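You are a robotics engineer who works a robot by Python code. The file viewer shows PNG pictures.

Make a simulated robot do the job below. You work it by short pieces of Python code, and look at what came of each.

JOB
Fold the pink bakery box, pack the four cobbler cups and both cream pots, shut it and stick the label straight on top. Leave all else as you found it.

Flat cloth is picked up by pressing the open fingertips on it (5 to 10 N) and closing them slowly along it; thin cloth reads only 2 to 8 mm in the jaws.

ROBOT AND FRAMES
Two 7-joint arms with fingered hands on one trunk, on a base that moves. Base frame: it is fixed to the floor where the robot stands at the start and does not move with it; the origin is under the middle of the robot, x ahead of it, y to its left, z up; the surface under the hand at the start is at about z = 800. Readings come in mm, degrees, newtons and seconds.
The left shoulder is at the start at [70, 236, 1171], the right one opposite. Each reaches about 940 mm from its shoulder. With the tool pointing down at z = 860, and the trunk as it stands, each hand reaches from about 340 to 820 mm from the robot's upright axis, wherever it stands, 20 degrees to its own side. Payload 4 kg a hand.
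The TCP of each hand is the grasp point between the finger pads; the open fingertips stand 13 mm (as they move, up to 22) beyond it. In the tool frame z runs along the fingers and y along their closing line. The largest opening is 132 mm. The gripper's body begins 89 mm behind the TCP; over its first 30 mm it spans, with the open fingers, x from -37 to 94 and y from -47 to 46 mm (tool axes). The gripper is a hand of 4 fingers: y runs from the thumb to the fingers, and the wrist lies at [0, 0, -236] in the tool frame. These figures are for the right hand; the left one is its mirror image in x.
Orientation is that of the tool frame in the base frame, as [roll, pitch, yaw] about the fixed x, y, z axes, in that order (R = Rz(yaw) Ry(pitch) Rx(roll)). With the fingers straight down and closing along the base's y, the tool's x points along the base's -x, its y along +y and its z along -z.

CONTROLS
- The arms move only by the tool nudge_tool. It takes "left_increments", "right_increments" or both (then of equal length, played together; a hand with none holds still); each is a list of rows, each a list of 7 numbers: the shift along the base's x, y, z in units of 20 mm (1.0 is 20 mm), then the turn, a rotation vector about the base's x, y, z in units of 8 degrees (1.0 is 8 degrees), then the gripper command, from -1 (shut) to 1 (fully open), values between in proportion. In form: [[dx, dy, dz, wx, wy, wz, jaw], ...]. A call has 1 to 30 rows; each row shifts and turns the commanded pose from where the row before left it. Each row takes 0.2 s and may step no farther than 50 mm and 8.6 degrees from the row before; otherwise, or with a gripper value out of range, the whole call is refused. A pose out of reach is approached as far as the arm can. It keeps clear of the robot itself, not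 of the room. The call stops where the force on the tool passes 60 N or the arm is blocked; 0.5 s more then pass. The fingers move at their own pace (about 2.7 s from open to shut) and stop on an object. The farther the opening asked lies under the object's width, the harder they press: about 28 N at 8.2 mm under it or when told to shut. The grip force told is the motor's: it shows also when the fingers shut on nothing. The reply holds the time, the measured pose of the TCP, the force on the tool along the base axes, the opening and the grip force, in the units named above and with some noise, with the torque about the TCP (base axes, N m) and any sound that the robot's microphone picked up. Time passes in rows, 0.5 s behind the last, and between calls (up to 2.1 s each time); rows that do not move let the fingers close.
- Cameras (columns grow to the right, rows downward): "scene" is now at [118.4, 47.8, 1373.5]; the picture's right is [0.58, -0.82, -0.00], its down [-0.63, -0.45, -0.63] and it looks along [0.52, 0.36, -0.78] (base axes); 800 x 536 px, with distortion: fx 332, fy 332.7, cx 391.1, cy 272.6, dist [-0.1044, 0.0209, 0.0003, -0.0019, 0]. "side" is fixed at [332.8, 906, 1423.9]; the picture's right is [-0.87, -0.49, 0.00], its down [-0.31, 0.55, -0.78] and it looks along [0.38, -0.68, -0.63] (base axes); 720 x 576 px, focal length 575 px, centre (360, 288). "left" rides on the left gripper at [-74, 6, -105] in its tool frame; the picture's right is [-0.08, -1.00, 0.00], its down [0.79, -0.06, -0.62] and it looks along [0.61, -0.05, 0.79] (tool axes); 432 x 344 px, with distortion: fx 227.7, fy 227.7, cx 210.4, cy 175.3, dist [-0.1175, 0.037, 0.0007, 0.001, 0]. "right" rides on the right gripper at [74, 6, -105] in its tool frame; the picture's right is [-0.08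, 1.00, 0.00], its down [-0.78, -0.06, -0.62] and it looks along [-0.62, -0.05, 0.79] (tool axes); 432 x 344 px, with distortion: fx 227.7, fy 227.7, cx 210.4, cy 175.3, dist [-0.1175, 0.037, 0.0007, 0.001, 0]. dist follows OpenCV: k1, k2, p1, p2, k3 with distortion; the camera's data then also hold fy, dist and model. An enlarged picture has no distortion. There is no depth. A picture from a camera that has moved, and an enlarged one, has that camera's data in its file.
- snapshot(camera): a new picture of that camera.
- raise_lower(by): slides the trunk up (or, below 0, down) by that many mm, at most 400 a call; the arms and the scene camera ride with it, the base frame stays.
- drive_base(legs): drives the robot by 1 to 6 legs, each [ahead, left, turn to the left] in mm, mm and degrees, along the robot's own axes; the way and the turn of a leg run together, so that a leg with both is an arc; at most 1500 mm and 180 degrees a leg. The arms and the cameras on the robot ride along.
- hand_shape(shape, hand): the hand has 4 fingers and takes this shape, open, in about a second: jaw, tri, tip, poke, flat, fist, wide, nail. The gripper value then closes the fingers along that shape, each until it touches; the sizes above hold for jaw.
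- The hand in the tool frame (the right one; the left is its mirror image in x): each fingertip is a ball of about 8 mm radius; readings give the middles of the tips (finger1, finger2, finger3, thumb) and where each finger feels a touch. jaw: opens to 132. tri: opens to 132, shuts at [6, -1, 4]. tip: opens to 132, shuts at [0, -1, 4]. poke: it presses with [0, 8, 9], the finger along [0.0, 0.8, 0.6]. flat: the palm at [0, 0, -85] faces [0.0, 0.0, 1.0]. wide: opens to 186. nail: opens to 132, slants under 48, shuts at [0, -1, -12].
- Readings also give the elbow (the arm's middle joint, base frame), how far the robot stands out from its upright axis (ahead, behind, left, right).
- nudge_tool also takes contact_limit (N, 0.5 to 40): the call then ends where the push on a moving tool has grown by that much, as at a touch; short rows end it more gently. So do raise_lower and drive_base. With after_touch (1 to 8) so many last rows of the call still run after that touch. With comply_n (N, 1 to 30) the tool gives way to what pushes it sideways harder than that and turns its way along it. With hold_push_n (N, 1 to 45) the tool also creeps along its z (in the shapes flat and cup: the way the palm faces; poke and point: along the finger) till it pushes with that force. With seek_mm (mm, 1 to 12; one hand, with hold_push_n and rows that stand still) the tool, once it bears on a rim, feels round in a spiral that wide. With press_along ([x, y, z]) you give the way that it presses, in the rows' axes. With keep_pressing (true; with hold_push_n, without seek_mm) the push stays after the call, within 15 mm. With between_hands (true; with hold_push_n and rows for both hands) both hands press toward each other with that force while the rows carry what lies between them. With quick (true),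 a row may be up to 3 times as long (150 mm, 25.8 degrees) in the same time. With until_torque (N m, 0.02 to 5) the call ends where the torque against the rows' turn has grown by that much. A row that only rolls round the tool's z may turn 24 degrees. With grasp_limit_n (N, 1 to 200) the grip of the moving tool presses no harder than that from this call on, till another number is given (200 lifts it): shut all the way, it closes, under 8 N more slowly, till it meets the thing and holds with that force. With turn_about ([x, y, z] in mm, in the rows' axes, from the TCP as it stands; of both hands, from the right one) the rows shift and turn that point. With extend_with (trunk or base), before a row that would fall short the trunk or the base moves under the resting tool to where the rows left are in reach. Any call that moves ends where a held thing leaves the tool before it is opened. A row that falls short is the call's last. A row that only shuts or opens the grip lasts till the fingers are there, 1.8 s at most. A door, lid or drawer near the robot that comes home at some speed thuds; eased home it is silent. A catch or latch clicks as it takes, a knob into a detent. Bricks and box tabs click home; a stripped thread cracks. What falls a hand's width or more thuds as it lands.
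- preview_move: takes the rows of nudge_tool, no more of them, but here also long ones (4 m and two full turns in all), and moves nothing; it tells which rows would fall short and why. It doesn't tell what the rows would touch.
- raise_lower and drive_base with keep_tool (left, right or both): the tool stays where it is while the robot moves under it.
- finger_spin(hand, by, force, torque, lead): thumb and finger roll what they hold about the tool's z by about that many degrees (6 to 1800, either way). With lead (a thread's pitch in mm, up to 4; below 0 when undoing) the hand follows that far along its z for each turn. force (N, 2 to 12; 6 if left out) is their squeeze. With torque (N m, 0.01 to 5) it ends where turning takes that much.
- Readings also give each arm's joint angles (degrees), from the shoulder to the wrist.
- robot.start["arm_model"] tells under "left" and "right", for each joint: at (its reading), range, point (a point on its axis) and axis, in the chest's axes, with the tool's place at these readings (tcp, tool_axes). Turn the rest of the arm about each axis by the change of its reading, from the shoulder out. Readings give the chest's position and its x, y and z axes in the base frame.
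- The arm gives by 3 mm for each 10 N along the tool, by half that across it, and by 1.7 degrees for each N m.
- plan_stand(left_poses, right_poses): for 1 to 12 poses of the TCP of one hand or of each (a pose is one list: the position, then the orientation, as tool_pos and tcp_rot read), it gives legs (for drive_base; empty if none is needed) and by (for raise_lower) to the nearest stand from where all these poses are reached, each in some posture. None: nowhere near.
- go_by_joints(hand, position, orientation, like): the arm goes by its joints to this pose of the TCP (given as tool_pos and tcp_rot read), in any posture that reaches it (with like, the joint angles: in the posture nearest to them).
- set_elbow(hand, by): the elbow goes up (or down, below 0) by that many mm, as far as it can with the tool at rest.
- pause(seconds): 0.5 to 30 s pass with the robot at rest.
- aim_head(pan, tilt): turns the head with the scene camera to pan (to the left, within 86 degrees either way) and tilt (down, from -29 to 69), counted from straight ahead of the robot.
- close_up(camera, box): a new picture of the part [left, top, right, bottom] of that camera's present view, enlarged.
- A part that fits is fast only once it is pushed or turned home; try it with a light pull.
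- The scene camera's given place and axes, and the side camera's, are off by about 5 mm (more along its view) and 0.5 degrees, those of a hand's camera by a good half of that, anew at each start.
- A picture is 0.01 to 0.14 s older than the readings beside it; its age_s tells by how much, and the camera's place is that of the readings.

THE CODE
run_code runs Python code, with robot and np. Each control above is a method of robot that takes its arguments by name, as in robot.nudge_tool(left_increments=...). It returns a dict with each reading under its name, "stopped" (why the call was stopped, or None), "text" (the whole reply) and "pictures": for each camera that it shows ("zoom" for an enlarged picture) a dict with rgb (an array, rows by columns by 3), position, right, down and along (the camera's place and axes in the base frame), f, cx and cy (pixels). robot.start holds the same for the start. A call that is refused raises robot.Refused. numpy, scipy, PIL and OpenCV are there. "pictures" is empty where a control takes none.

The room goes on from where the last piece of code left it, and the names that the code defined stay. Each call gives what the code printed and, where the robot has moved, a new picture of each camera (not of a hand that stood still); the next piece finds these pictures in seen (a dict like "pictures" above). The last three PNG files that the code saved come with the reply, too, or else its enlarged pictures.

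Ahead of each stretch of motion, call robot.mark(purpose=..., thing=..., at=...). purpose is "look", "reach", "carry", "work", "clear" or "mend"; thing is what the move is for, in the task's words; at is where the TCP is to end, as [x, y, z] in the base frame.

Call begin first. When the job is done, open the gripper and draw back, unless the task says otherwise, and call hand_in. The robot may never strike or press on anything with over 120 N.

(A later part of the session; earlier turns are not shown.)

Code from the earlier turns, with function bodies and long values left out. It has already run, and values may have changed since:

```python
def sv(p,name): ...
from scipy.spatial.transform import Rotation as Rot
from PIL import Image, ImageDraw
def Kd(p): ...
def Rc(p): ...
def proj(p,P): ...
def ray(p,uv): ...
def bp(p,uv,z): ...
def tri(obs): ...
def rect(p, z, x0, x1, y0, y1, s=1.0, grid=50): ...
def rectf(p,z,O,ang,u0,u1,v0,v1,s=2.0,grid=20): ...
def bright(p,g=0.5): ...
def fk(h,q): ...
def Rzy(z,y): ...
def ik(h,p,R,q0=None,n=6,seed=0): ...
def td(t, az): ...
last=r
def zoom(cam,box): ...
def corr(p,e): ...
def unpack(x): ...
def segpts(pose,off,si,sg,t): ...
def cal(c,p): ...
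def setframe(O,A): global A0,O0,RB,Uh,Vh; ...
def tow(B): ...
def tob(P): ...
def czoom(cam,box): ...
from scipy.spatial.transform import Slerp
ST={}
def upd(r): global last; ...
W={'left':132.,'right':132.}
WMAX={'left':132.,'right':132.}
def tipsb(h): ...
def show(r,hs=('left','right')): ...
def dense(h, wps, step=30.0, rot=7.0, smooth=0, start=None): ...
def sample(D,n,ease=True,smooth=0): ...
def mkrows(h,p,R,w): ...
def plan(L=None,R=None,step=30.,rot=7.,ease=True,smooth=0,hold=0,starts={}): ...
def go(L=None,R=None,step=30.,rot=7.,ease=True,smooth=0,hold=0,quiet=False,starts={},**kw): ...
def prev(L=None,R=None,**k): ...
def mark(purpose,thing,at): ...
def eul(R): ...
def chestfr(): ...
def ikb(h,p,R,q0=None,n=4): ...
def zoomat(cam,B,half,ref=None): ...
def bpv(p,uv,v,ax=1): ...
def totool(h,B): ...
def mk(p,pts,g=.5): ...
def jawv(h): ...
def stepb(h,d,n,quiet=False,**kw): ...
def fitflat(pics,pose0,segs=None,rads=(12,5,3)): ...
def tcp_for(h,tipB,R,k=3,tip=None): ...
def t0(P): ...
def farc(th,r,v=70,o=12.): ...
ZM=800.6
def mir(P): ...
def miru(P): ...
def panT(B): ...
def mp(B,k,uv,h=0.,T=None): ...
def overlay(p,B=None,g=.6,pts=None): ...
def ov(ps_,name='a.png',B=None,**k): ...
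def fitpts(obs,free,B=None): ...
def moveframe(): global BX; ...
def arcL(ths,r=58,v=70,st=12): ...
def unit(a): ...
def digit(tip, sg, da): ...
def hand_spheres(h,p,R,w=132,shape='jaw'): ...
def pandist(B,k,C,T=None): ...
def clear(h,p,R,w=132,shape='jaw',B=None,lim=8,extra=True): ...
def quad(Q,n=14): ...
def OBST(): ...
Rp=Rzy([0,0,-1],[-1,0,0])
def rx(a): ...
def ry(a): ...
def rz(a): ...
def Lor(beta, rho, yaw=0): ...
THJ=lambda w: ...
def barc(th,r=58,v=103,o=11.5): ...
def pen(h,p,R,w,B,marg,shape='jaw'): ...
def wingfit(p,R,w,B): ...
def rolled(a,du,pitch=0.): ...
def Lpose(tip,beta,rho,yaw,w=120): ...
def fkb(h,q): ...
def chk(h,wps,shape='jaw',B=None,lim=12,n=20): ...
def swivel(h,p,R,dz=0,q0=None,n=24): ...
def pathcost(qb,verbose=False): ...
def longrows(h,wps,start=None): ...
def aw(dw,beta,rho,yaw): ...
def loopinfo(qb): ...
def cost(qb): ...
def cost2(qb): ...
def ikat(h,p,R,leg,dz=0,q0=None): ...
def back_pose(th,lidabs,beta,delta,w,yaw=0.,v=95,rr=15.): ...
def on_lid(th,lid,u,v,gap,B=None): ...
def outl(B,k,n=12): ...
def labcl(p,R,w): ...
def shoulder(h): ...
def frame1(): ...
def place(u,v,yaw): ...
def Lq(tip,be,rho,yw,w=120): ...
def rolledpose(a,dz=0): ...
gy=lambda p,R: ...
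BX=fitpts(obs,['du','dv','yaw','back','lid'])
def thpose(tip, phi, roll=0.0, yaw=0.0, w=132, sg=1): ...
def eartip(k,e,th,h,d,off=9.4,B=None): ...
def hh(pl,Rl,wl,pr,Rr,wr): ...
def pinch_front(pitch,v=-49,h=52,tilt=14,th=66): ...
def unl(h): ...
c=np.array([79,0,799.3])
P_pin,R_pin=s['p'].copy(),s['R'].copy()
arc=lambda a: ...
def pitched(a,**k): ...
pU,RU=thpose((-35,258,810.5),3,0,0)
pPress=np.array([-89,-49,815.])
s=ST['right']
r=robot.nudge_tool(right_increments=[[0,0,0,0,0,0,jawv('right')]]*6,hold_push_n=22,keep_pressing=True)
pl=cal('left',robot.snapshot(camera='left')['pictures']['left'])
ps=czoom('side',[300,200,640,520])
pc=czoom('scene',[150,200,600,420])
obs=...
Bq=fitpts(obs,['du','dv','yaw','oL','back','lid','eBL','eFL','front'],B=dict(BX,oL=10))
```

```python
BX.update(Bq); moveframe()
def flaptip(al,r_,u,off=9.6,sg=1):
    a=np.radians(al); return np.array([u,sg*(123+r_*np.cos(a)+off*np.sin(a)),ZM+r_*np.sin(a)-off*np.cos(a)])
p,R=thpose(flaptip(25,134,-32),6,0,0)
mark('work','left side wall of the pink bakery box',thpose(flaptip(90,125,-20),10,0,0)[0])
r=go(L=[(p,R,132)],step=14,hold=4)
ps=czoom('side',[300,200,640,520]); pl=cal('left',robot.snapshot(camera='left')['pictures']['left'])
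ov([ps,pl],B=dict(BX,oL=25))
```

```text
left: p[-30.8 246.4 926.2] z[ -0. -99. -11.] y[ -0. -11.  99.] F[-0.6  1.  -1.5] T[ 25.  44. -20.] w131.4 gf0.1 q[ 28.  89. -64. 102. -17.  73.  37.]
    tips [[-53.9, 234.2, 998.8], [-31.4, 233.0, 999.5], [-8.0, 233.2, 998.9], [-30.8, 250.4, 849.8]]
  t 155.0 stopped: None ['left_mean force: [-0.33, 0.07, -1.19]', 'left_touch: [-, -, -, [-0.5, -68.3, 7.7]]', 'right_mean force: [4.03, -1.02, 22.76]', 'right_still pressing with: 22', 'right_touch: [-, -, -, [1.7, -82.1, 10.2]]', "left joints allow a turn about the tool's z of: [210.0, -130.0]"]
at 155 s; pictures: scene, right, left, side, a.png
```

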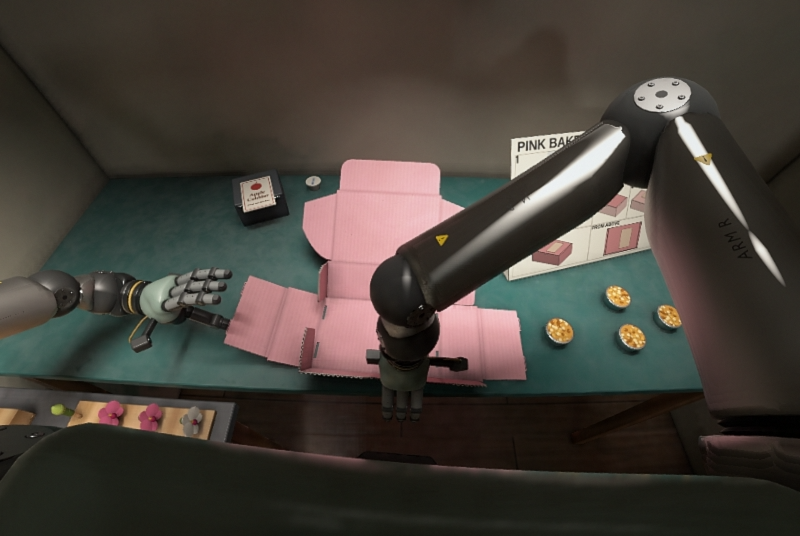

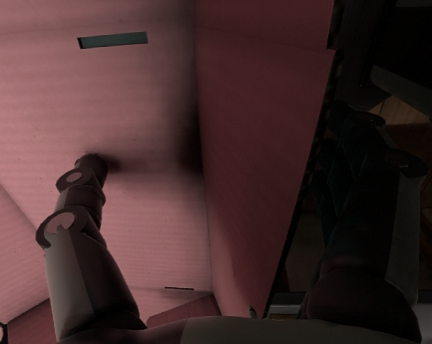

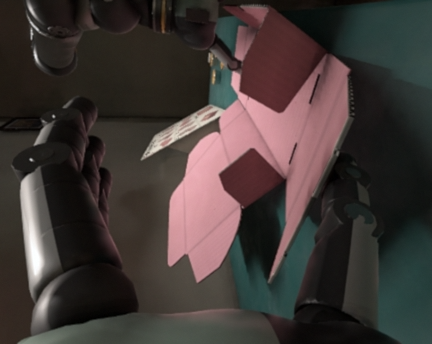

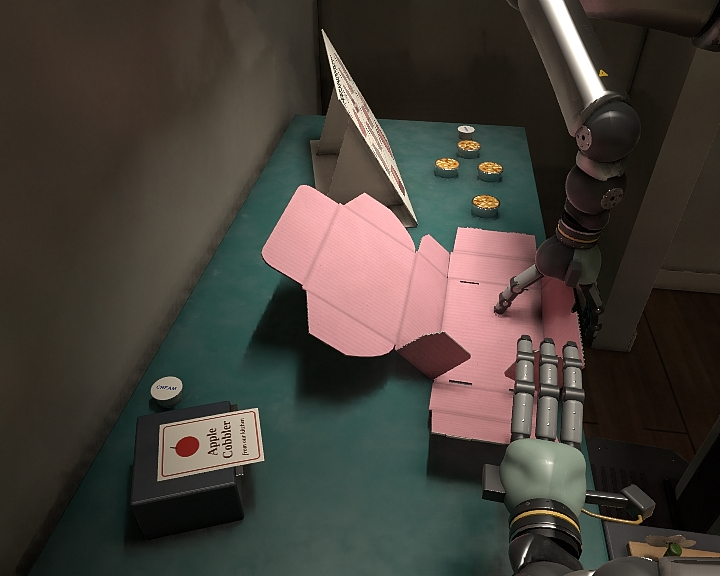

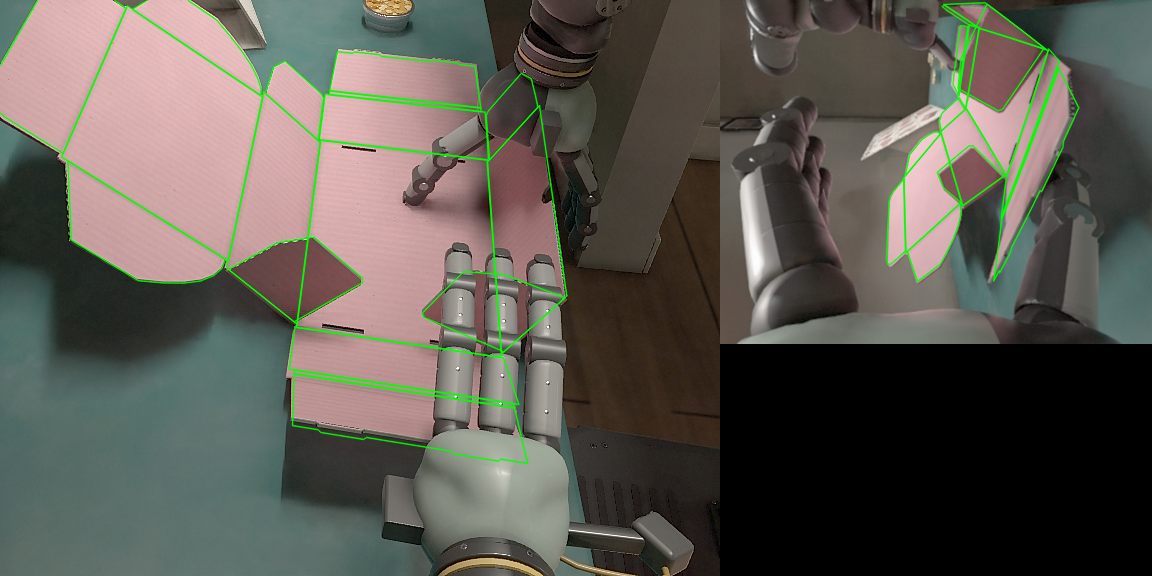

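```python
def innertip(al,ab,r_,u,off=9.6,sg=1):
    a=np.radians(al); b=np.radians(ab)
    return np.array([u,sg*(123+78.3*np.cos(a)+r_*np.cos(b)+off*np.sin(b)),ZM+78.3*np.sin(a)+r_*np.sin(b)-off*np.cos(b)])
Lw=[]
for al,ab,r_,u,ph,w_ in [(44,50,56,-28,10,112),(66,73,57,-22,14,90),(86,95,60,-16,18,68),(97,122,64,-12,22,62)]:
    tip=innertip(al,ab,r_,u); p,R=thpose(tip,ph,0,0,w_); Lw.append((p,R,w_))
    B=dict(BX,oL=al,sL=ab-al)
    print(tip.round(0),ikb('left',p,R,ST['left']['q'],1)[1].round(0),clear('left',p,R,w_,B=B,lim=10),hh(p,R,w_,ST['right']['p'],ST['right']['R'],120))
prev(L=Lw,step=18)
r=go(L=Lw,step=18,hold=3)
ps=czoom('side',[300,200,640,520]); pl=cal('left',robot.snapshot(camera='left')['pictures']['left']); pc=czoom('scene',[230,220,420,390])
ov([ps,pc],B=B)
```

```text
[-28. 223. 892.] [ 18.  93. -50. 110. -16.  66.  44.] ['iL:thd -1o'] ('f-23d', 'palm', 199)
[-22. 181. 924.] [ 21.  92. -46. 118. -19.  56.  48.] ['iL:thd -1o'] ('f-23d', 'wrist', 158)
[-16. 133. 939.] [ 18.  87. -35. 123. -29.  45.  50.] ['iL:thd -1o'] ('f-23d', 'wrist', 115)
[-12.  88. 938.] [ 29.  79. -41. 127. -36.  34.  53.] ['iL:thd -1o'] ('f-23d', 'wrist', 76)
every row is in reach
left fingertips at the last pose, as now bent (base frame): [[431.0, 260.0, 1044.0], [453.0, 267.0, 1044.0], [475.0, 274.0, 1044.0], [435.0, 321.0, 905.0]]
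left: p[-10.5  76.3 976.9] z[  0. -93. -37.] y[  0. -37.  93.] F[-1.2  0.4  0.4] T[ 38. -44.  30.] w49.2 gf0.1 q[ 38.  81. -52. 127. -33.  34.  54.]
    tips [[-33.0, 58.8, 1006.3], [-9.5, 59.4, 1007.9], [12.4, 58.5, 1006.5], [-10.3, 84.9, 950.9]]
  t 158.4 stopped: None ['left_mean force: [-0.49, 1.11, 0.2]', 'left_touch: [-, -, -, [-1.8, -29.8, 12.9]]', 'right_mean force: [5.03, -0.25, 23.58]', 'right_still pressing with: 22', 'right_touch: [-, -, -, [0.8, -80.5, 10.6]]', "left joints allow a turn about the tool's z of: [220.0, -120.0]"]
at 159 s; pictures: scene, left, side, a.png
```

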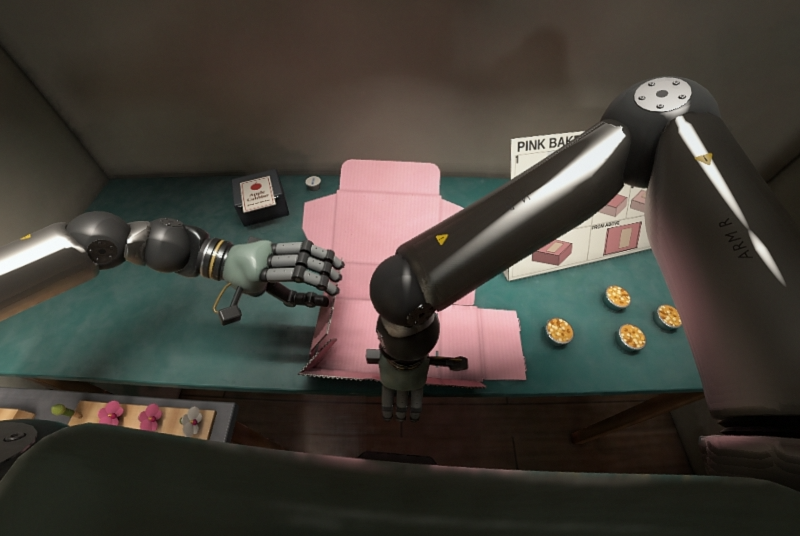

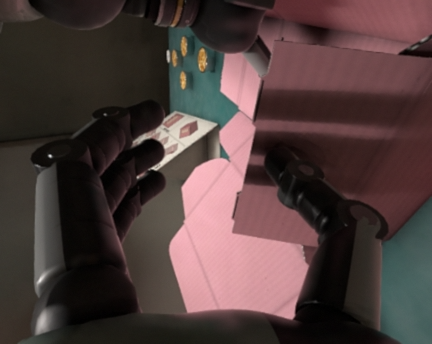

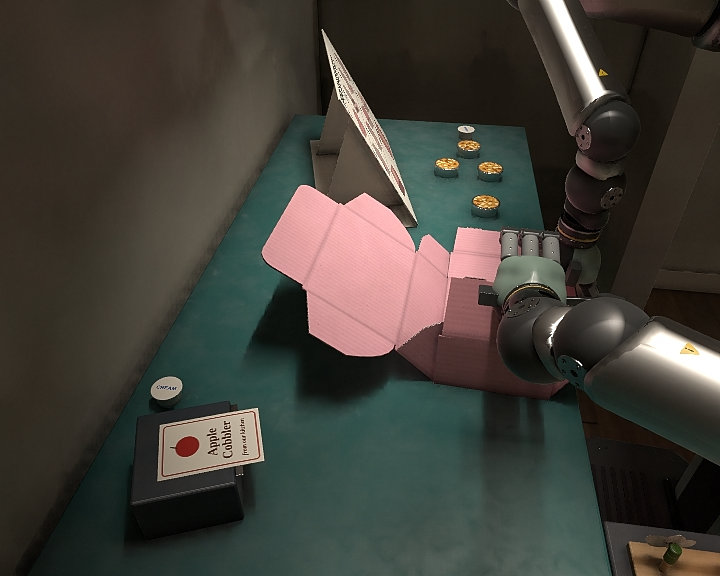

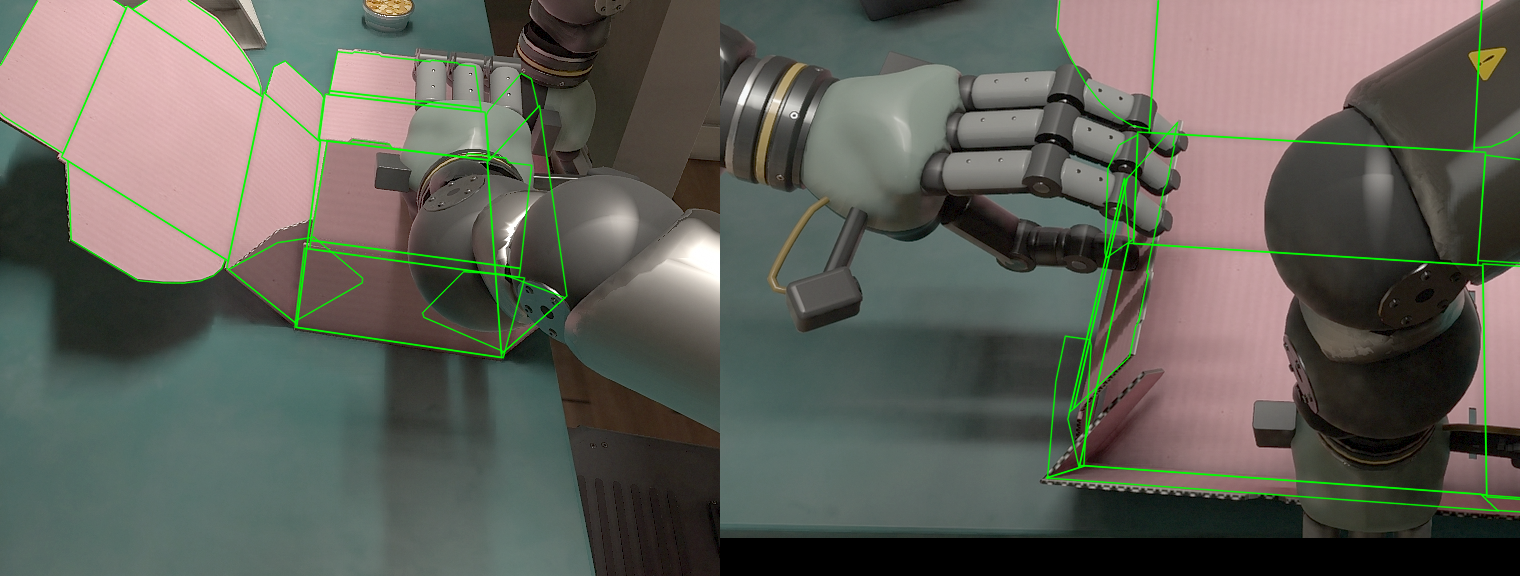

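```python
print(last['left_fingertips'], last['left_gripper_width'], W, WMAX)
o,_=plan(L=Lw,step=18); 
obs=[(pl,(272,42),'iL',(-73.3,284)),(pl,(233,232),'iL',(73.3,284)),(ps,(324,142),'iL',(73.3,284)),(ps,(304,242),'oL',(80.3,201.3)),(pc,(437,371),'eFL',(-84,194.6)),(ps,(310,220),'eBL',(139,194.6))]
Bq=fitpts(obs,['oL','sL','eFL','eBL'],B=dict(BX,oL=98,sL=22,eFL=120,eBL=110))
ov([ps,pl],B=Bq); ov([pc],name='b.png',B=Bq); print(pandist(Bq,'iL',tipsb('left')[3:4],panT(Bq)))
```

```text
[[-22.7, 33.7, 5.4], [0.8, 35.1, 4.3], [22.7, 34.2, 5.6], [0.3, -27.3, 1.6]] 49.2 {'left': np.float64(62.0), 'right': np.float64(120.0)} {'left': 132.0, 'right': 132.0}
{'oL': 97.1, 'sL': 22.5, 'eFL': 122.0, 'eBL': 106.2} res [5.4 2.8 2.3 4.4 5.3 2.2]
(array([9.9]), array([[-10.3, 278.5, -11.2]]))
at 159 s; pictures: a.png, b.png
```

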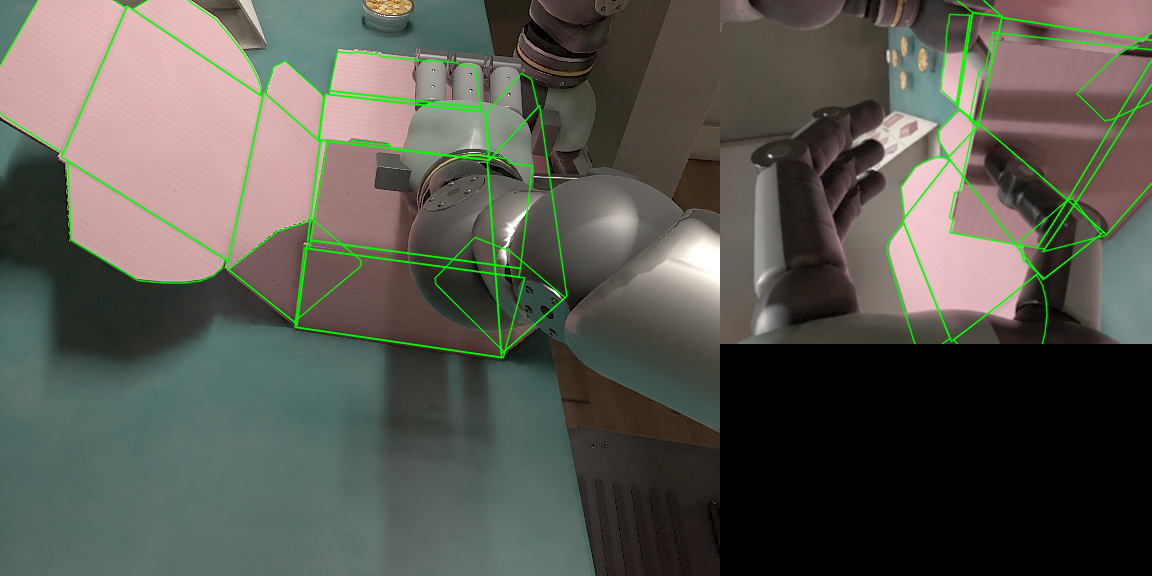

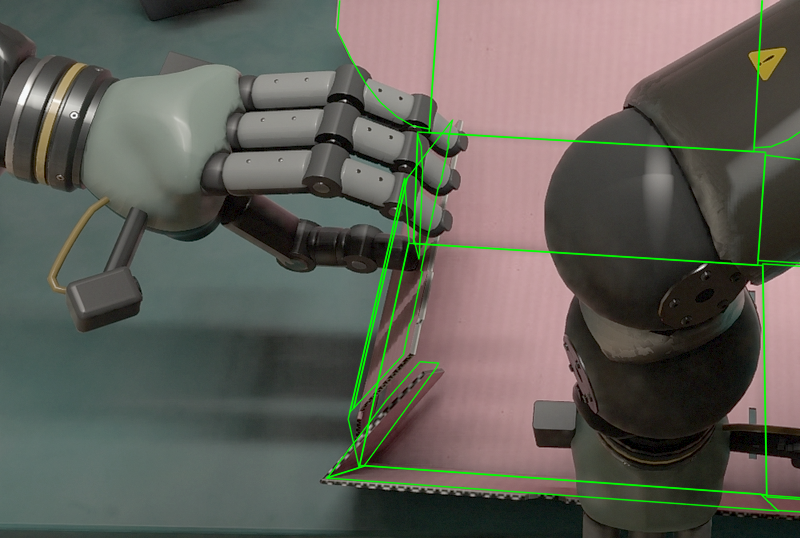

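```python
def tp(tip,phi,y,sg=1):
    R=rx(sg*phi)@Rzy([0,-sg,0],[0,0,1]); return np.array(tip,float)-R@np.array([0,y,2.]),R
Lw=[(*tp(innertip(98,135,68,-10,11),26,-28),62),(*tp(innertip(98,153,66,-10,11),31,-28),62)]
print(hh(Lw[-1][0],Lw[-1][1],50,ST['right']['p'],ST['right']['R'],120))
mark('work','left inner wall of the pink bakery box',Lw[-1][0])
r=go(L=Lw,step=10,hold=3)
ps=czoom('side',[300,200,640,520]); pl=cal('left',robot.snapshot(camera='left')['pictures']['left']); pc=czoom('scene',[230,220,420,390])
ov([pl,pc],B=dict(BX,oL=98,sL=55,eFL=135,eBL=120))
```

```text
('f-23d', 'palm', 43)
left: p[-11.7  46.4 944.4] z[ -0. -85. -52.] y[ -0. -52.  85.] F[-0.3 -0.1  3. ] T[ 63. -31.  10.] w60.8 gf0.2 q[ 46.  74. -57. 129. -43.  22.  56.]
    tips [[-34.7, 22.1, 975.1], [-11.7, 22.1, 974.9], [10.9, 21.6, 975.5], [-12.2, 63.5, 907.9]]
  t 160.9 stopped: None ['left_mean force: [0.58, 0.68, 3.06]', 'left_touch: [-, -, -, [-1.4, -43.7, 13.7]]', 'right_mean force: [4.88, 0.14, 22.71]', 'right_still pressing with: 22', 'right_touch: [-, -, -, [2.7, -80.9, 10.8]]', "left joints allow a turn about the tool's z of: [220.0, -110.0]"]
at 161 s; pictures: scene, left, side, a.png
```

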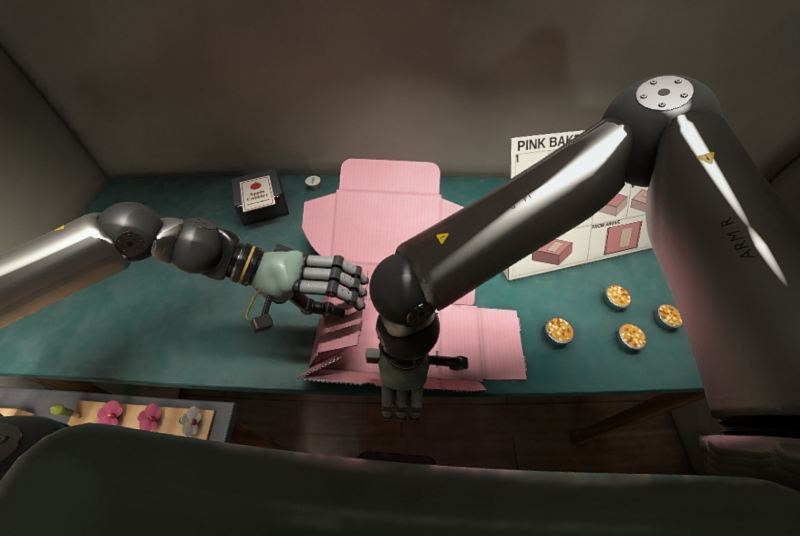

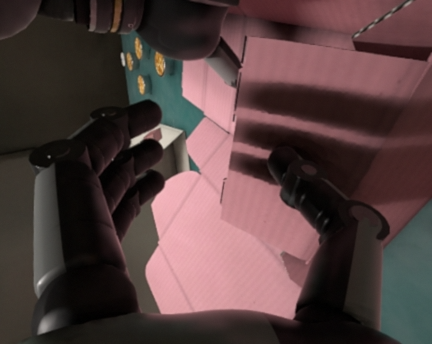

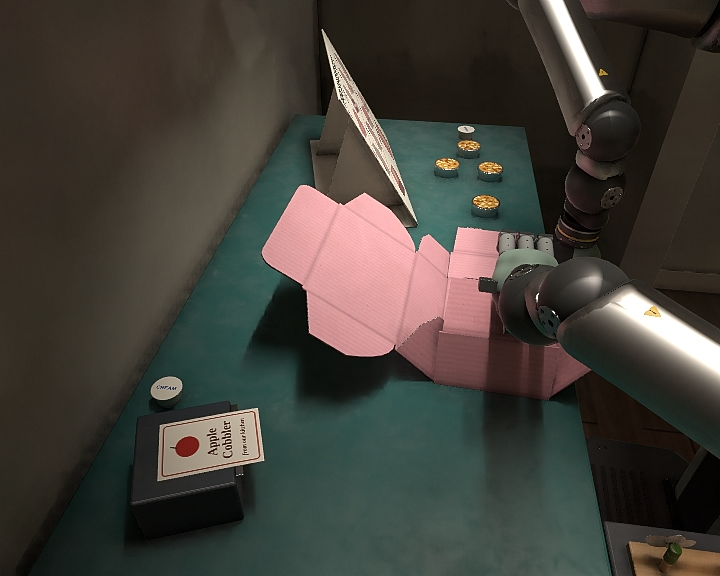

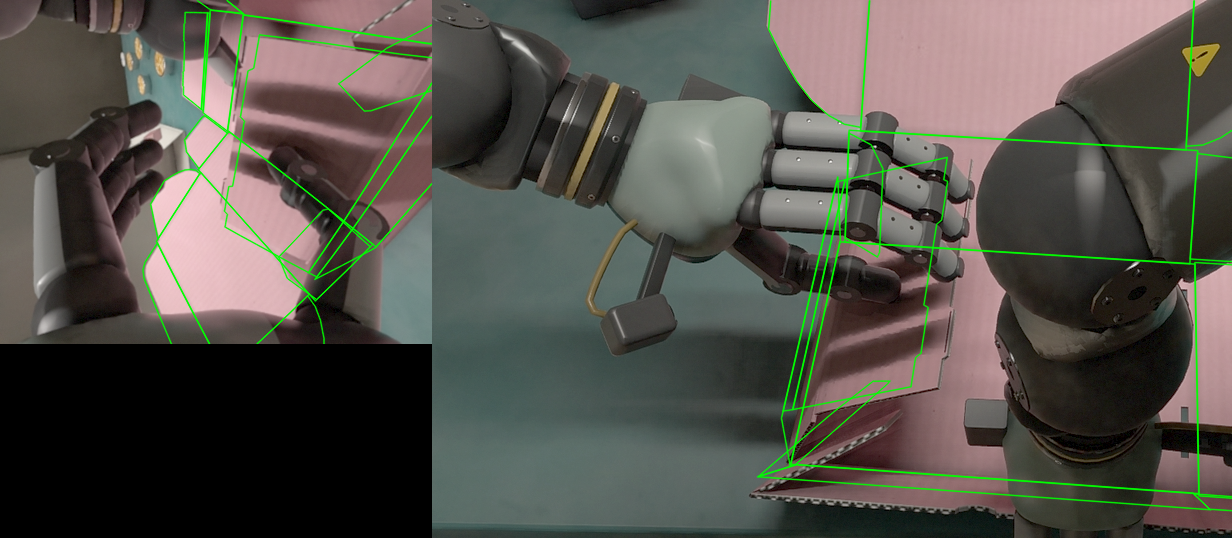

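```python
RvL=rx(90)@Rzy([0,-1,0],[0,0,1])
Lw=[(*tp((-12,78,932),30,-41),62),(*tp((-12,120,946),30,-41),62),(*tp((-12,172,940),30,-41),62),(*tp((-8,165,975),42,-41),62),(*tp((5,105,950),70,-33),46),([10,57,870],RvL,30),([10,57,817],RvL,30,18)]
B=dict(BX,oL=47,sL=22,front=60)
chk('left',Lw,B=B,lim=10,n=24) if False else None
p_,R_,w_=sample(dense('left',Lw),24)
for i in range(8,25,2): print(p_[i].round(0),clear('left',p_[i],R_[i].as_matrix(),w_[i],B=B,lim=10),hh(p_[i],R_[i].as_matrix(),w_[i],ST['right']['p'],ST['right']['R'],120))
print(ikb('left',Lw[-1][0],RvL,ST['left']['q'],1))
prev(L=Lw,step=28)
```

```text
[ -9. 144. 995.] [] ('f-23d', 'wrist', 127)
[ -6. 127. 999.] [] ('f-23d', 'wrist', 111)
[ -1. 105. 984.] [] ('f-23d', 'palm', 94)
[  3.  82. 968.] [] ('f-23p', 'wrist', 72)
[  6.  70. 936.] [] ('f-23t', 'palm', 60)
[  9.  62. 896.] [] ('f-23p', 'palm', 41)
[ 10.  57. 861.] [] ('cam', 'palm', 36)
[ 10.  57. 836.] [] ('cam', 'palm', 33)
[ 10.  57. 817.] ['base:thd 2i', 'table:thd 4'] ('f-23p', 'thp', 32)
(np.float64(0.0012628371859769196), array([ 102.8,   26.6, -119.9,  119.6,  -63.5,   -1.4,   90.2]))
every row is in reach
left fingertips at the last pose, as now bent (base frame): [[461.0, 241.0, 811.0], [482.0, 249.0, 811.0], [504.0, 256.0, 811.0], [458.0, 324.0, 812.0]]
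at 161 s; pictures: scene, side
```

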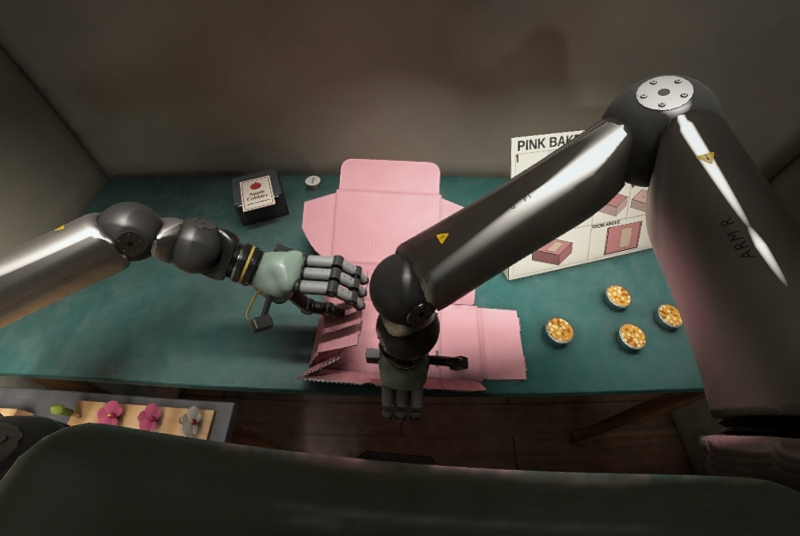

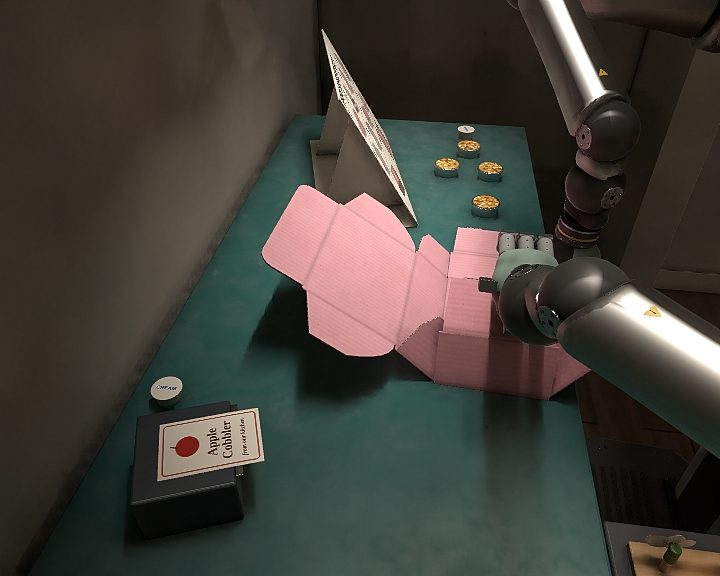

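```python
mark('clear','left side wall of the pink bakery box',Lw[3][0])
r=go(L=Lw[:4],step=26,smooth=1)
ps=czoom('side',[300,200,640,520]); pl=cal('left',robot.snapshot(camera='left')['pictures']['left']); pc=czoom('scene',[200,220,420,400])
ov([ps,pc],B=B)
```

```text
left: p[  -7.1  139.2 1007.9] z[  0. -75. -67.] y[  0. -67.  75.] F[0.6 0.4 0.2] T[ -9. -29. -20.] w62.4 gf0.0 q[ 55.  83. -46. 129. -60.  33.  58.]
    tips [[-29.9, 109.7, 1033.7], [-6.9, 109.8, 1033.5], [15.7, 109.3, 1033.9], [-7.0, 163.1, 974.6]]
  t 163.4 stopped: None ['right_still pressing with: 22', 'right_touch: [-, -, -, [1.4, -80.4, 9.6]]', "left joints allow a turn about the tool's z of: [230.0, -110.0]"]
at 163 s; pictures: scene, left, side, a.png
```

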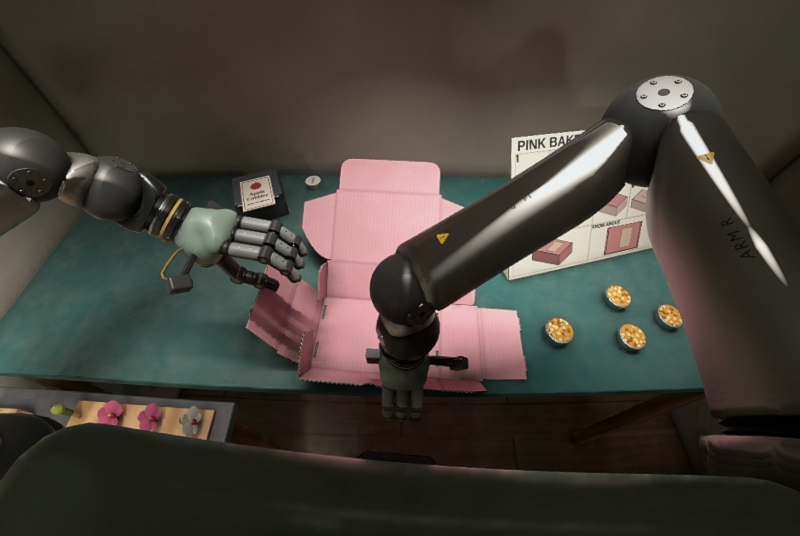

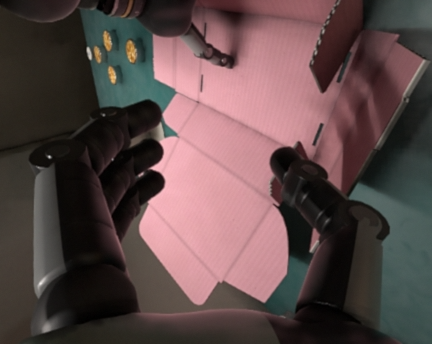

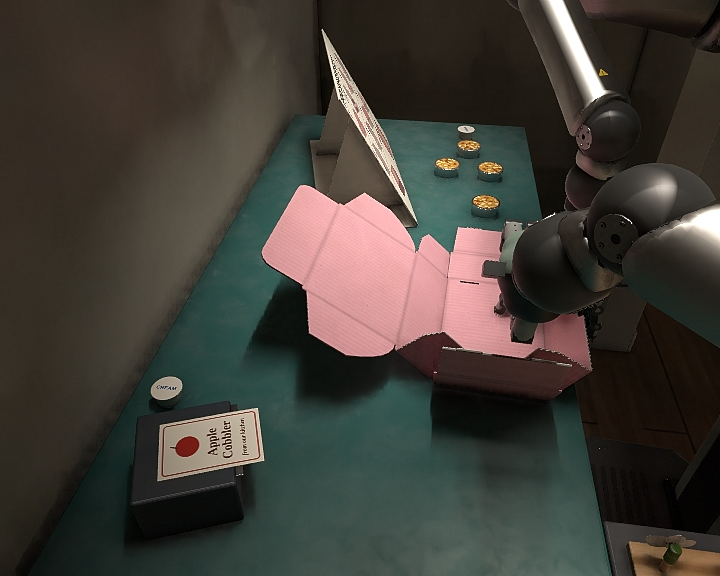

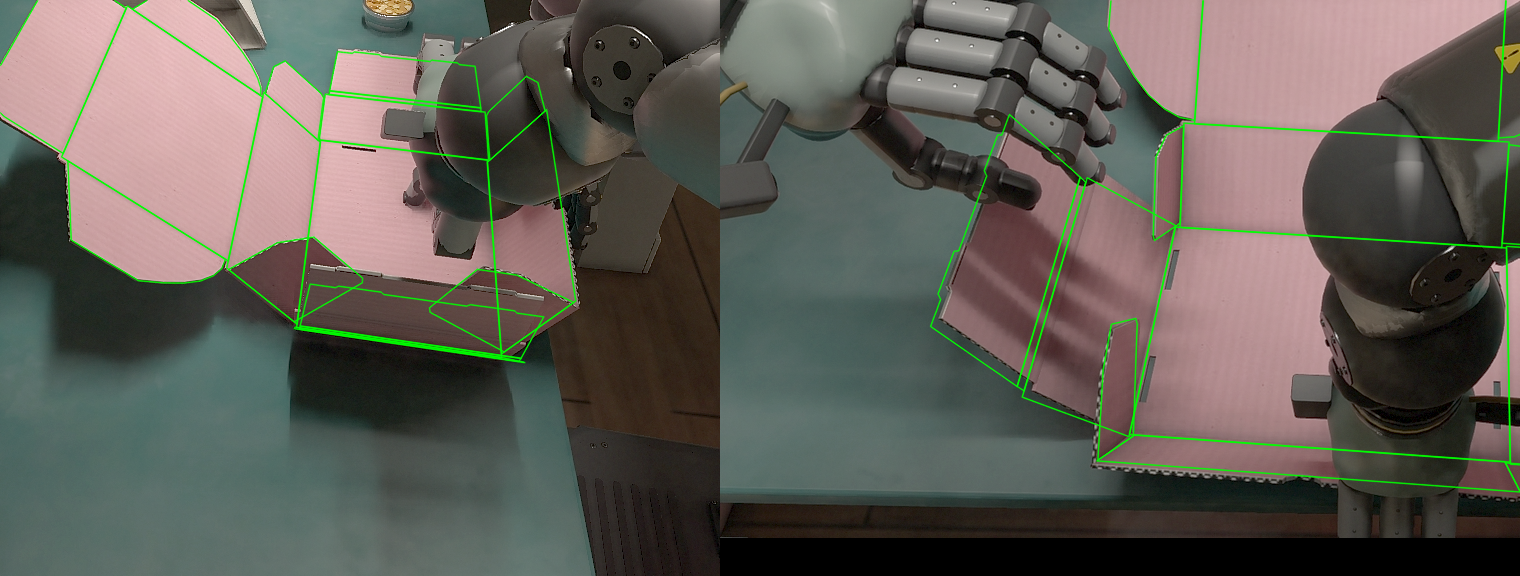

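```python
BX.update(oL=52.,sL=20.,front=57.)
mark('work','base of the pink bakery box',[10,57,815])
r=go(L=Lw[4:],step=30,smooth=1,quiet=True)
r=robot.nudge_tool(left_increments=[[0,0,0,0,0,0,jawv('left')]]*6,hold_push_n=20,keep_pressing=True); show(r)
def earpath(k,rows):
    out=[]
    for e,th,h,d,off,ph,ro,ya in rows:
        tip,B=eartip(k,e,th,h,d,off); p,R=thpose(tip,ph,ro,ya,sg=-1); out.append((p,R,132))
        print(k,e,tip.round(0),ikb('right',p,R,qR,1)[1].round(0),clear('right',p,R,132,B=B,lim=7),hh(ST['left']['p'],ST['left']['R'],30,p,R,132))
    return out
qR=np.array([34,74,-69,117,-22,45,52.])
RF=earpath('eFR',[(0,57,25,61,19,8,-8,8),(15,62,18,60,9.4,8,-8,6),(40,64,16,60,10,8,-8,4),(65,63,15,60,11,8,-8,0),(90,62,15,60,11.5,8,-8,0),(115,61,15,60,12,8,-8,-2),(140,60,15,60,12.5,8,-8,-4),(160,59,15,60,13,8,-8,-6),(173,58,15,60,13,8,-8,-8)])
RBk=earpath('eBR',[(0,41.4,42,61,18,8,12,-6),(15,52,27,60,9.4,8,10,-6),(40,55,19,60,10,8,8,-4),(65,54,16,60,11,8,6,0),(90,52,15,60,11.5,8,4,0),(115,50,15,60,12,8,2,2),(140,49,15,60,12.5,8,0,4),(160,48,15,60,13,8,0,6),(173,47,15,60,13,8,0,8)])
```

```text
left: p[ 11.1  55.7 817.7] z[   0.    0. -100.] y[   0. -100.    0.] F[-2.8  2.2 19.9] T[117.   4. -10.] w29.0 gf0.0 q[  98.   28. -114.  119.  -68.   -4.   90.]
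    tips [[-12.0, 33.6, 813.0], [11.4, 33.1, 813.5], [34.5, 33.7, 812.9], [11.1, 81.2, 813.7]]
right: p[-83.5 -49.1 806.8] z[   7.    1. -100.] y[-100.   -4.   -7.] F[ 4.3 -0.9 21.3] T[   46. -1815.   -10.] w123.0 gf0.1 q[ 100.    1. -116.  124.  -64.   -9.   27.]
    tips [[-150.0, -74.3, 797.2], [-150.4, -51.9, 795.9], [-151.5, -28.2, 795.5], [-9.5, -46.5, 809.1]]
  t 167.8 stopped: None ['left_mean force: [-1.72, 0.79, 18.37]', 'left_still pressing with: 20', 'left_touch: [[-24.2, 22.6, 14.2], [-1.0, 22.2, 13.8], [22.3, 22.3, 15.5], [-1.4, -27.8, 13.9]]', 'right_mean force: [5.1, 1.1, 21.56]', 'right_still pressing with: 22', 'right_touch: [-, -, -, [1.9, -82.0, 9.8]]', "left joints allow a turn about the tool's z of: [270.0, -80.0]"]
eFR 0 [-109. -180.  811.] [  6.  81. -57. 127.  -5.  35.  44.] ['eFR:thd 5o', 'table:thd 2'] ('palm', 'f-23d', 175)
eFR 15 [ -82. -180.  820.] [  9.  78. -52. 124. -12.  37.  47.] ['eFR:thd -1o'] ('palm', 'f-23d', 167)
eFR 40 [ -58. -172.  829.] [ 13.  74. -49. 121. -19.  37.  48.] ['eFR:thd -1o'] ('palm', 'f-23d', 156)
eFR 65 [ -42. -155.  837.] [ 21.  69. -51. 118. -26.  38.  48.] ['eFR:thd 0o'] ('palm', 'f-23d', 137)
eFR 90 [ -33. -131.  842.] [ 23.  65. -51. 118. -28.  34.  49.] ['eFR:thd 1o'] ('palm', 'f-23d', 115)
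eFR 115 [ -34. -105.  843.] [ 26.  61. -53. 118. -31.  32.  49.] ['eFR:thd 1o'] ('palm', 'f-23d', 88)
eFR 140 [-45. -82. 838.] [ 27.  57. -54. 118. -32.  30.  48.] ['eFR:thd 2o'] ('palm', 'f-23d', 62)
eFR 160 [-59. -68. 830.] [ 29.  56. -58. 118. -32.  29.  47.] ['eFR:thd 2o'] ('palm', 'f-23d', 47)
eFR 173 [-70. -62. 824.] [ 31.  56. -63. 118. -31.  30.  46.] ['eFR:thd 2o'] ('palm', 'f-23d', 42)
eBR 0 [ 122. -181.  815.] [ 54.  52. -74.  82. -39.  58.  21.] ['eBR:tht 2o', 'table:thd 6'] ('palm', 'f+23d', 171)
eBR 15 [  91. -180.  826.] [ 49.  57. -70.  91. -38.  54.  25.] ['eBR:thd -1o'] ('palm', 'f+23d', 166)
eBR 40 [  65. -172.  834.] [ 42.  60. -63.  99. -35.  49.  30.] ['eBR:thd -1o'] ('palm', 'f+0d', 155)
eBR 65 [  48. -155.  843.] [ 33.  61. -55. 107. -32.  41.  35.] ['eBR:thd 0o'] ('palm', 'f+0d', 138)
eBR 90 [  41. -131.  849.] [ 33.  59. -54. 109. -32.  37.  39.] ['eBR:thd 1o'] ('palm', 'f+23d', 117)
eBR 115 [  43. -105.  850.] [ 32.  56. -53. 111. -31.  32.  42.] ['eBR:thd 1o'] ('f+23p', 'thd', 91)
eBR 140 [ 53. -82. 844.] [ 32.  53. -54. 110. -30.  28.  45.] ['eBR:thd 2o'] ('palm', 'f+23d', 67)
eBR 160 [ 65. -68. 834.] [ 32.  50. -54. 108. -29.  25.  44.] ['eBR:thd 2o'] ('palm', 'f+23d', 52)
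eBR 173 [ 74. -62. 825.] [ 31.  48. -54. 106. -28.  23.  43.] ['eBR:thd 2o'] ('palm', 'f+23d', 47)
at 168 s; pictures: scene, left, side
```

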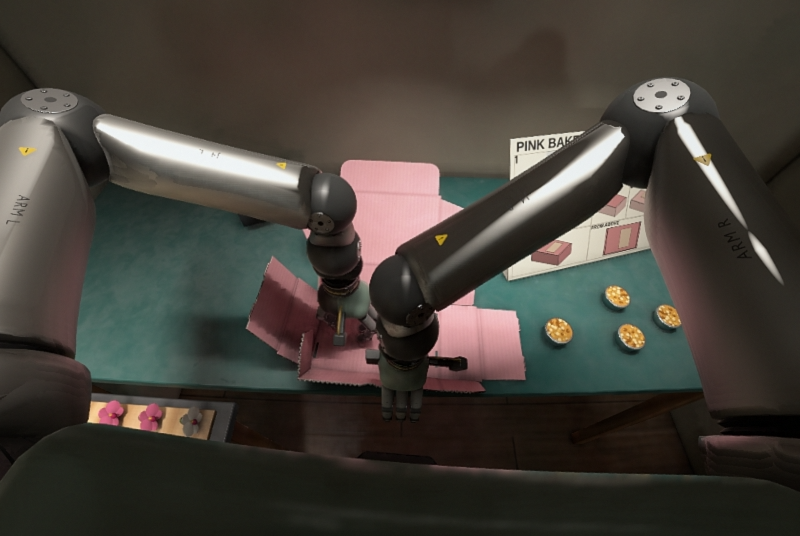

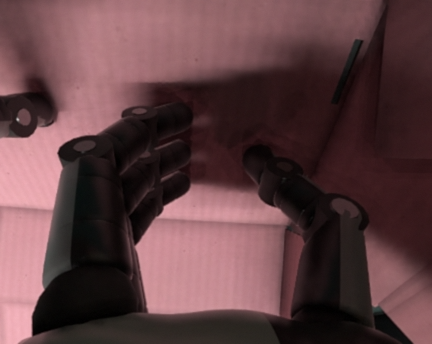

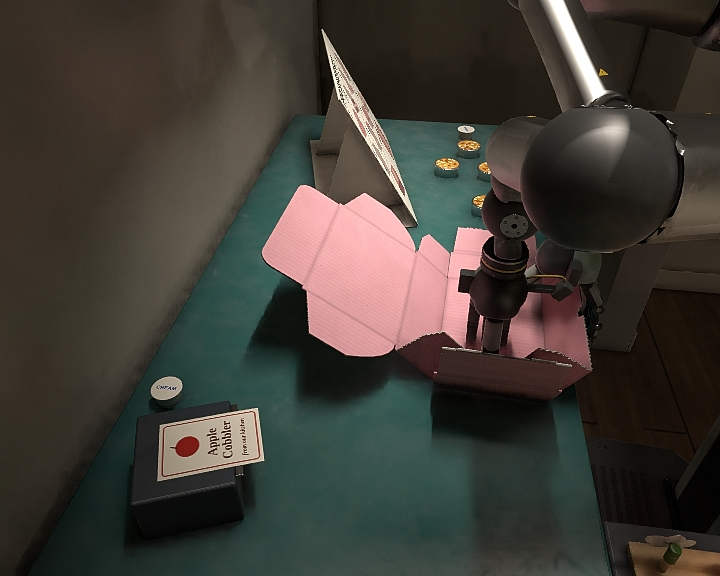

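```python
pc_,Rc_=unl('right'); print(pc_.round(1),Rc_.round(2).tolist())
sl=Slerp([0,1],Rot.from_matrix(np.array([Rc_,RF[0][1]])))
def via(tip,f,w_=132): R=sl(f).as_matrix(); return (np.array(tip,float)-R@THJ(w_),R,w_)
Rw=[(pc_+[0,-4,22],Rc_,124),via((-22,-115,845),.3),via((-45,-190,850),.6),via((-85,-222,838),.85),via((-110,-210,816),1.),(*RF[0],15)]
p_,R_,w_=sample(dense('right',Rw,start=(pc_,Rc_)),24)
q=ST['right']['q']
for i in range(0,25,2):
    e,q=ikb('right',p_[i],R_[i].as_matrix(),q,1)
    print(p_[i].round(0),q.round(0),clear('right',p_[i],R_[i].as_matrix(),w_[i],lim=12),hh(ST['left']['p'],ST['left']['R'],30,p_[i],R_[i].as_matrix(),w_[i]))
prev(R=Rw,starts={'right':(pc_,Rc_)})
```

```text
[-83.9 -49.  800.5] [[0.04, -1.0, 0.02], [-1.0, -0.04, 0.01], [-0.01, -0.02, -1.0]]
[-84. -49. 800.] [ 100.    2. -117.  121.  -62.   -6.   23.] ['base:thd -9i', 'front:f+23p -2o', 'table:f+23d -13'] ('cam', 'palm', 29)
[-84. -57. 829.] [ 103.    7. -115.  125.  -60.   -2.   24.] ['base:thd 12i'] ('f-23p', 'tht', 43)
[-85. -70. 847.] [ 100.   20. -112.  127.  -59.    2.   24.] [] ('palm', 'palm', 65)
[-86. -83. 865.] [  96.   32. -107.  129.  -58.    6.   24.] [] ('f-23p', 'thd', 89)
[-86. -99. 881.] [  90.   43. -101.  130.  -57.   11.   24.] [] ('cam', 'f-23d', 98)
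[ -83. -122.  892.] [ 82.  55. -94. 130. -55.  16.  23.] [] ('cam', 'f-23d', 108)
[ -81. -144.  903.] [ 72.  64. -85. 129. -53.  22.  24.] [] ('cam', 'f-23d', 128)
[ -81. -165.  911.] [ 57.  72. -74. 128. -49.  28.  26.] [] ('palm', 'f-23d', 146)
[ -85. -183.  911.] [ 36.  78. -57. 128. -42.  33.  29.] [] ('palm', 'f-23d', 164)
[ -89. -201.  912.] [ 13.  83. -43. 127. -30.  38.  34.] [] ('palm', 'f-23d', 185)
[ -95. -204.  900.] [  9.  86. -53. 126. -12.  40.  41.] ['eFR:thd 11o'] ('palm', 'f-23d', 197)
[ -98. -196.  890.] [  6.  85. -58. 126.  -3.  38.  45.] ['eFR:thd 8o', 'table:thd 6'] ('palm', 'f-23d', 195)
[ -97. -176.  886.] [  6.  81. -57. 127.  -5.  35.  44.] ['eFR:thd 5o', 'table:thd 2'] ('palm', 'f-23d', 175)
every row is in reach
right fingertips at the last pose, as now bent (base frame): [[420.0, 40.0, 954.0], [442.0, 45.0, 951.0], [465.0, 48.0, 948.0], [426.0, 21.0, 812.0]]
at 168 s; pictures: scene, side
```

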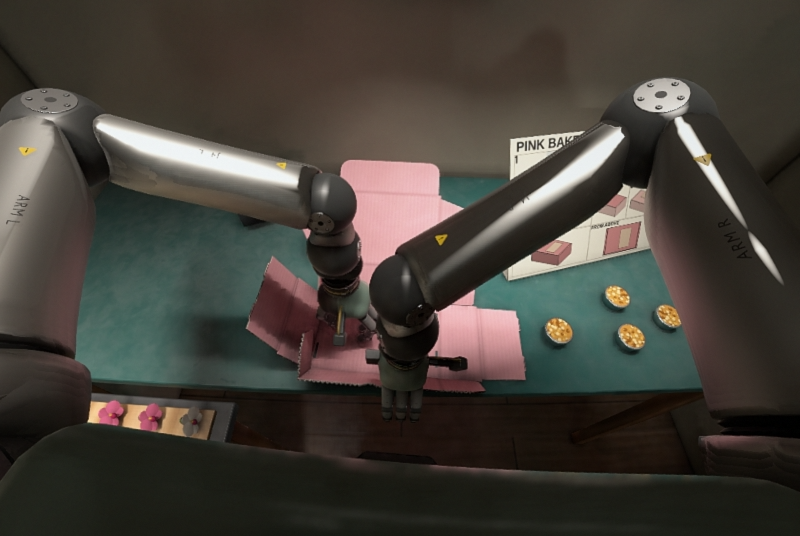

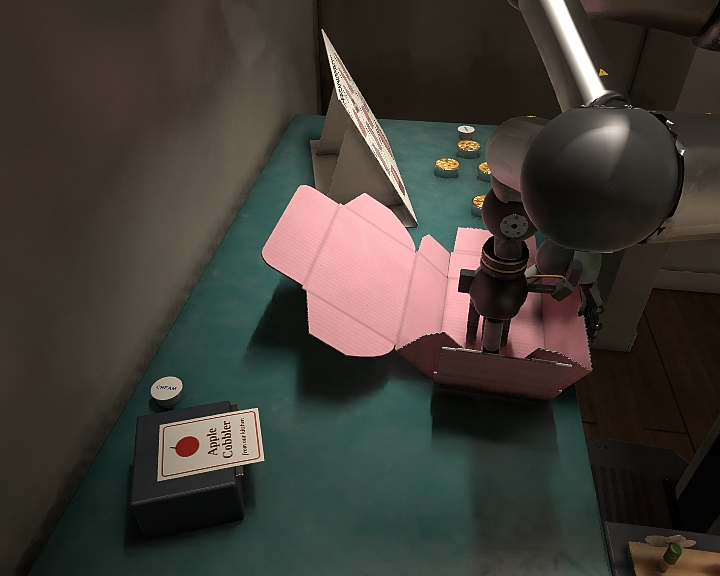

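```python
Rw=Rw[:4]+[via((-111,-212,820),1.)]
mark('reach','front-right ear of the pink bakery box',RF[0][0])
r=go(R=Rw,starts={'right':(pc_,Rc_)},smooth=1)
pr=cal('right',robot.snapshot(camera='right')['pictures']['right']); pc=czoom('scene',[370,220,600,420])
ov([pc,pr])
```

```text
right: p[-104.1 -207.   894.6] z[ 14.  98. -12.] y[15. 10. 98.] F[ 0.2 -0.8 -0.3] T[ 10. -35.   0.] w131.8 gf0.0 q[  66.   87. -121.  126.    4.   41.   46.]
    tips [[-114.3, -191.1, 970.2], [-91.3, -193.7, 966.7], [-69.1, -197.6, 963.9], [-115.4, -210.7, 819.2]]
  t 172.9 stopped: None ['left_still pressing with: 20', 'left_touch: [[-22.8, 21.3, 14.7], [0.5, 22.3, 14.1], [22.8, 20.9, 14.6], [-0.3, -28.2, 13.9]]', "right joints allow a turn about the tool's z of: [120.0, -220.0]"]
at 173 s; pictures: scene, right, side, a.png
```

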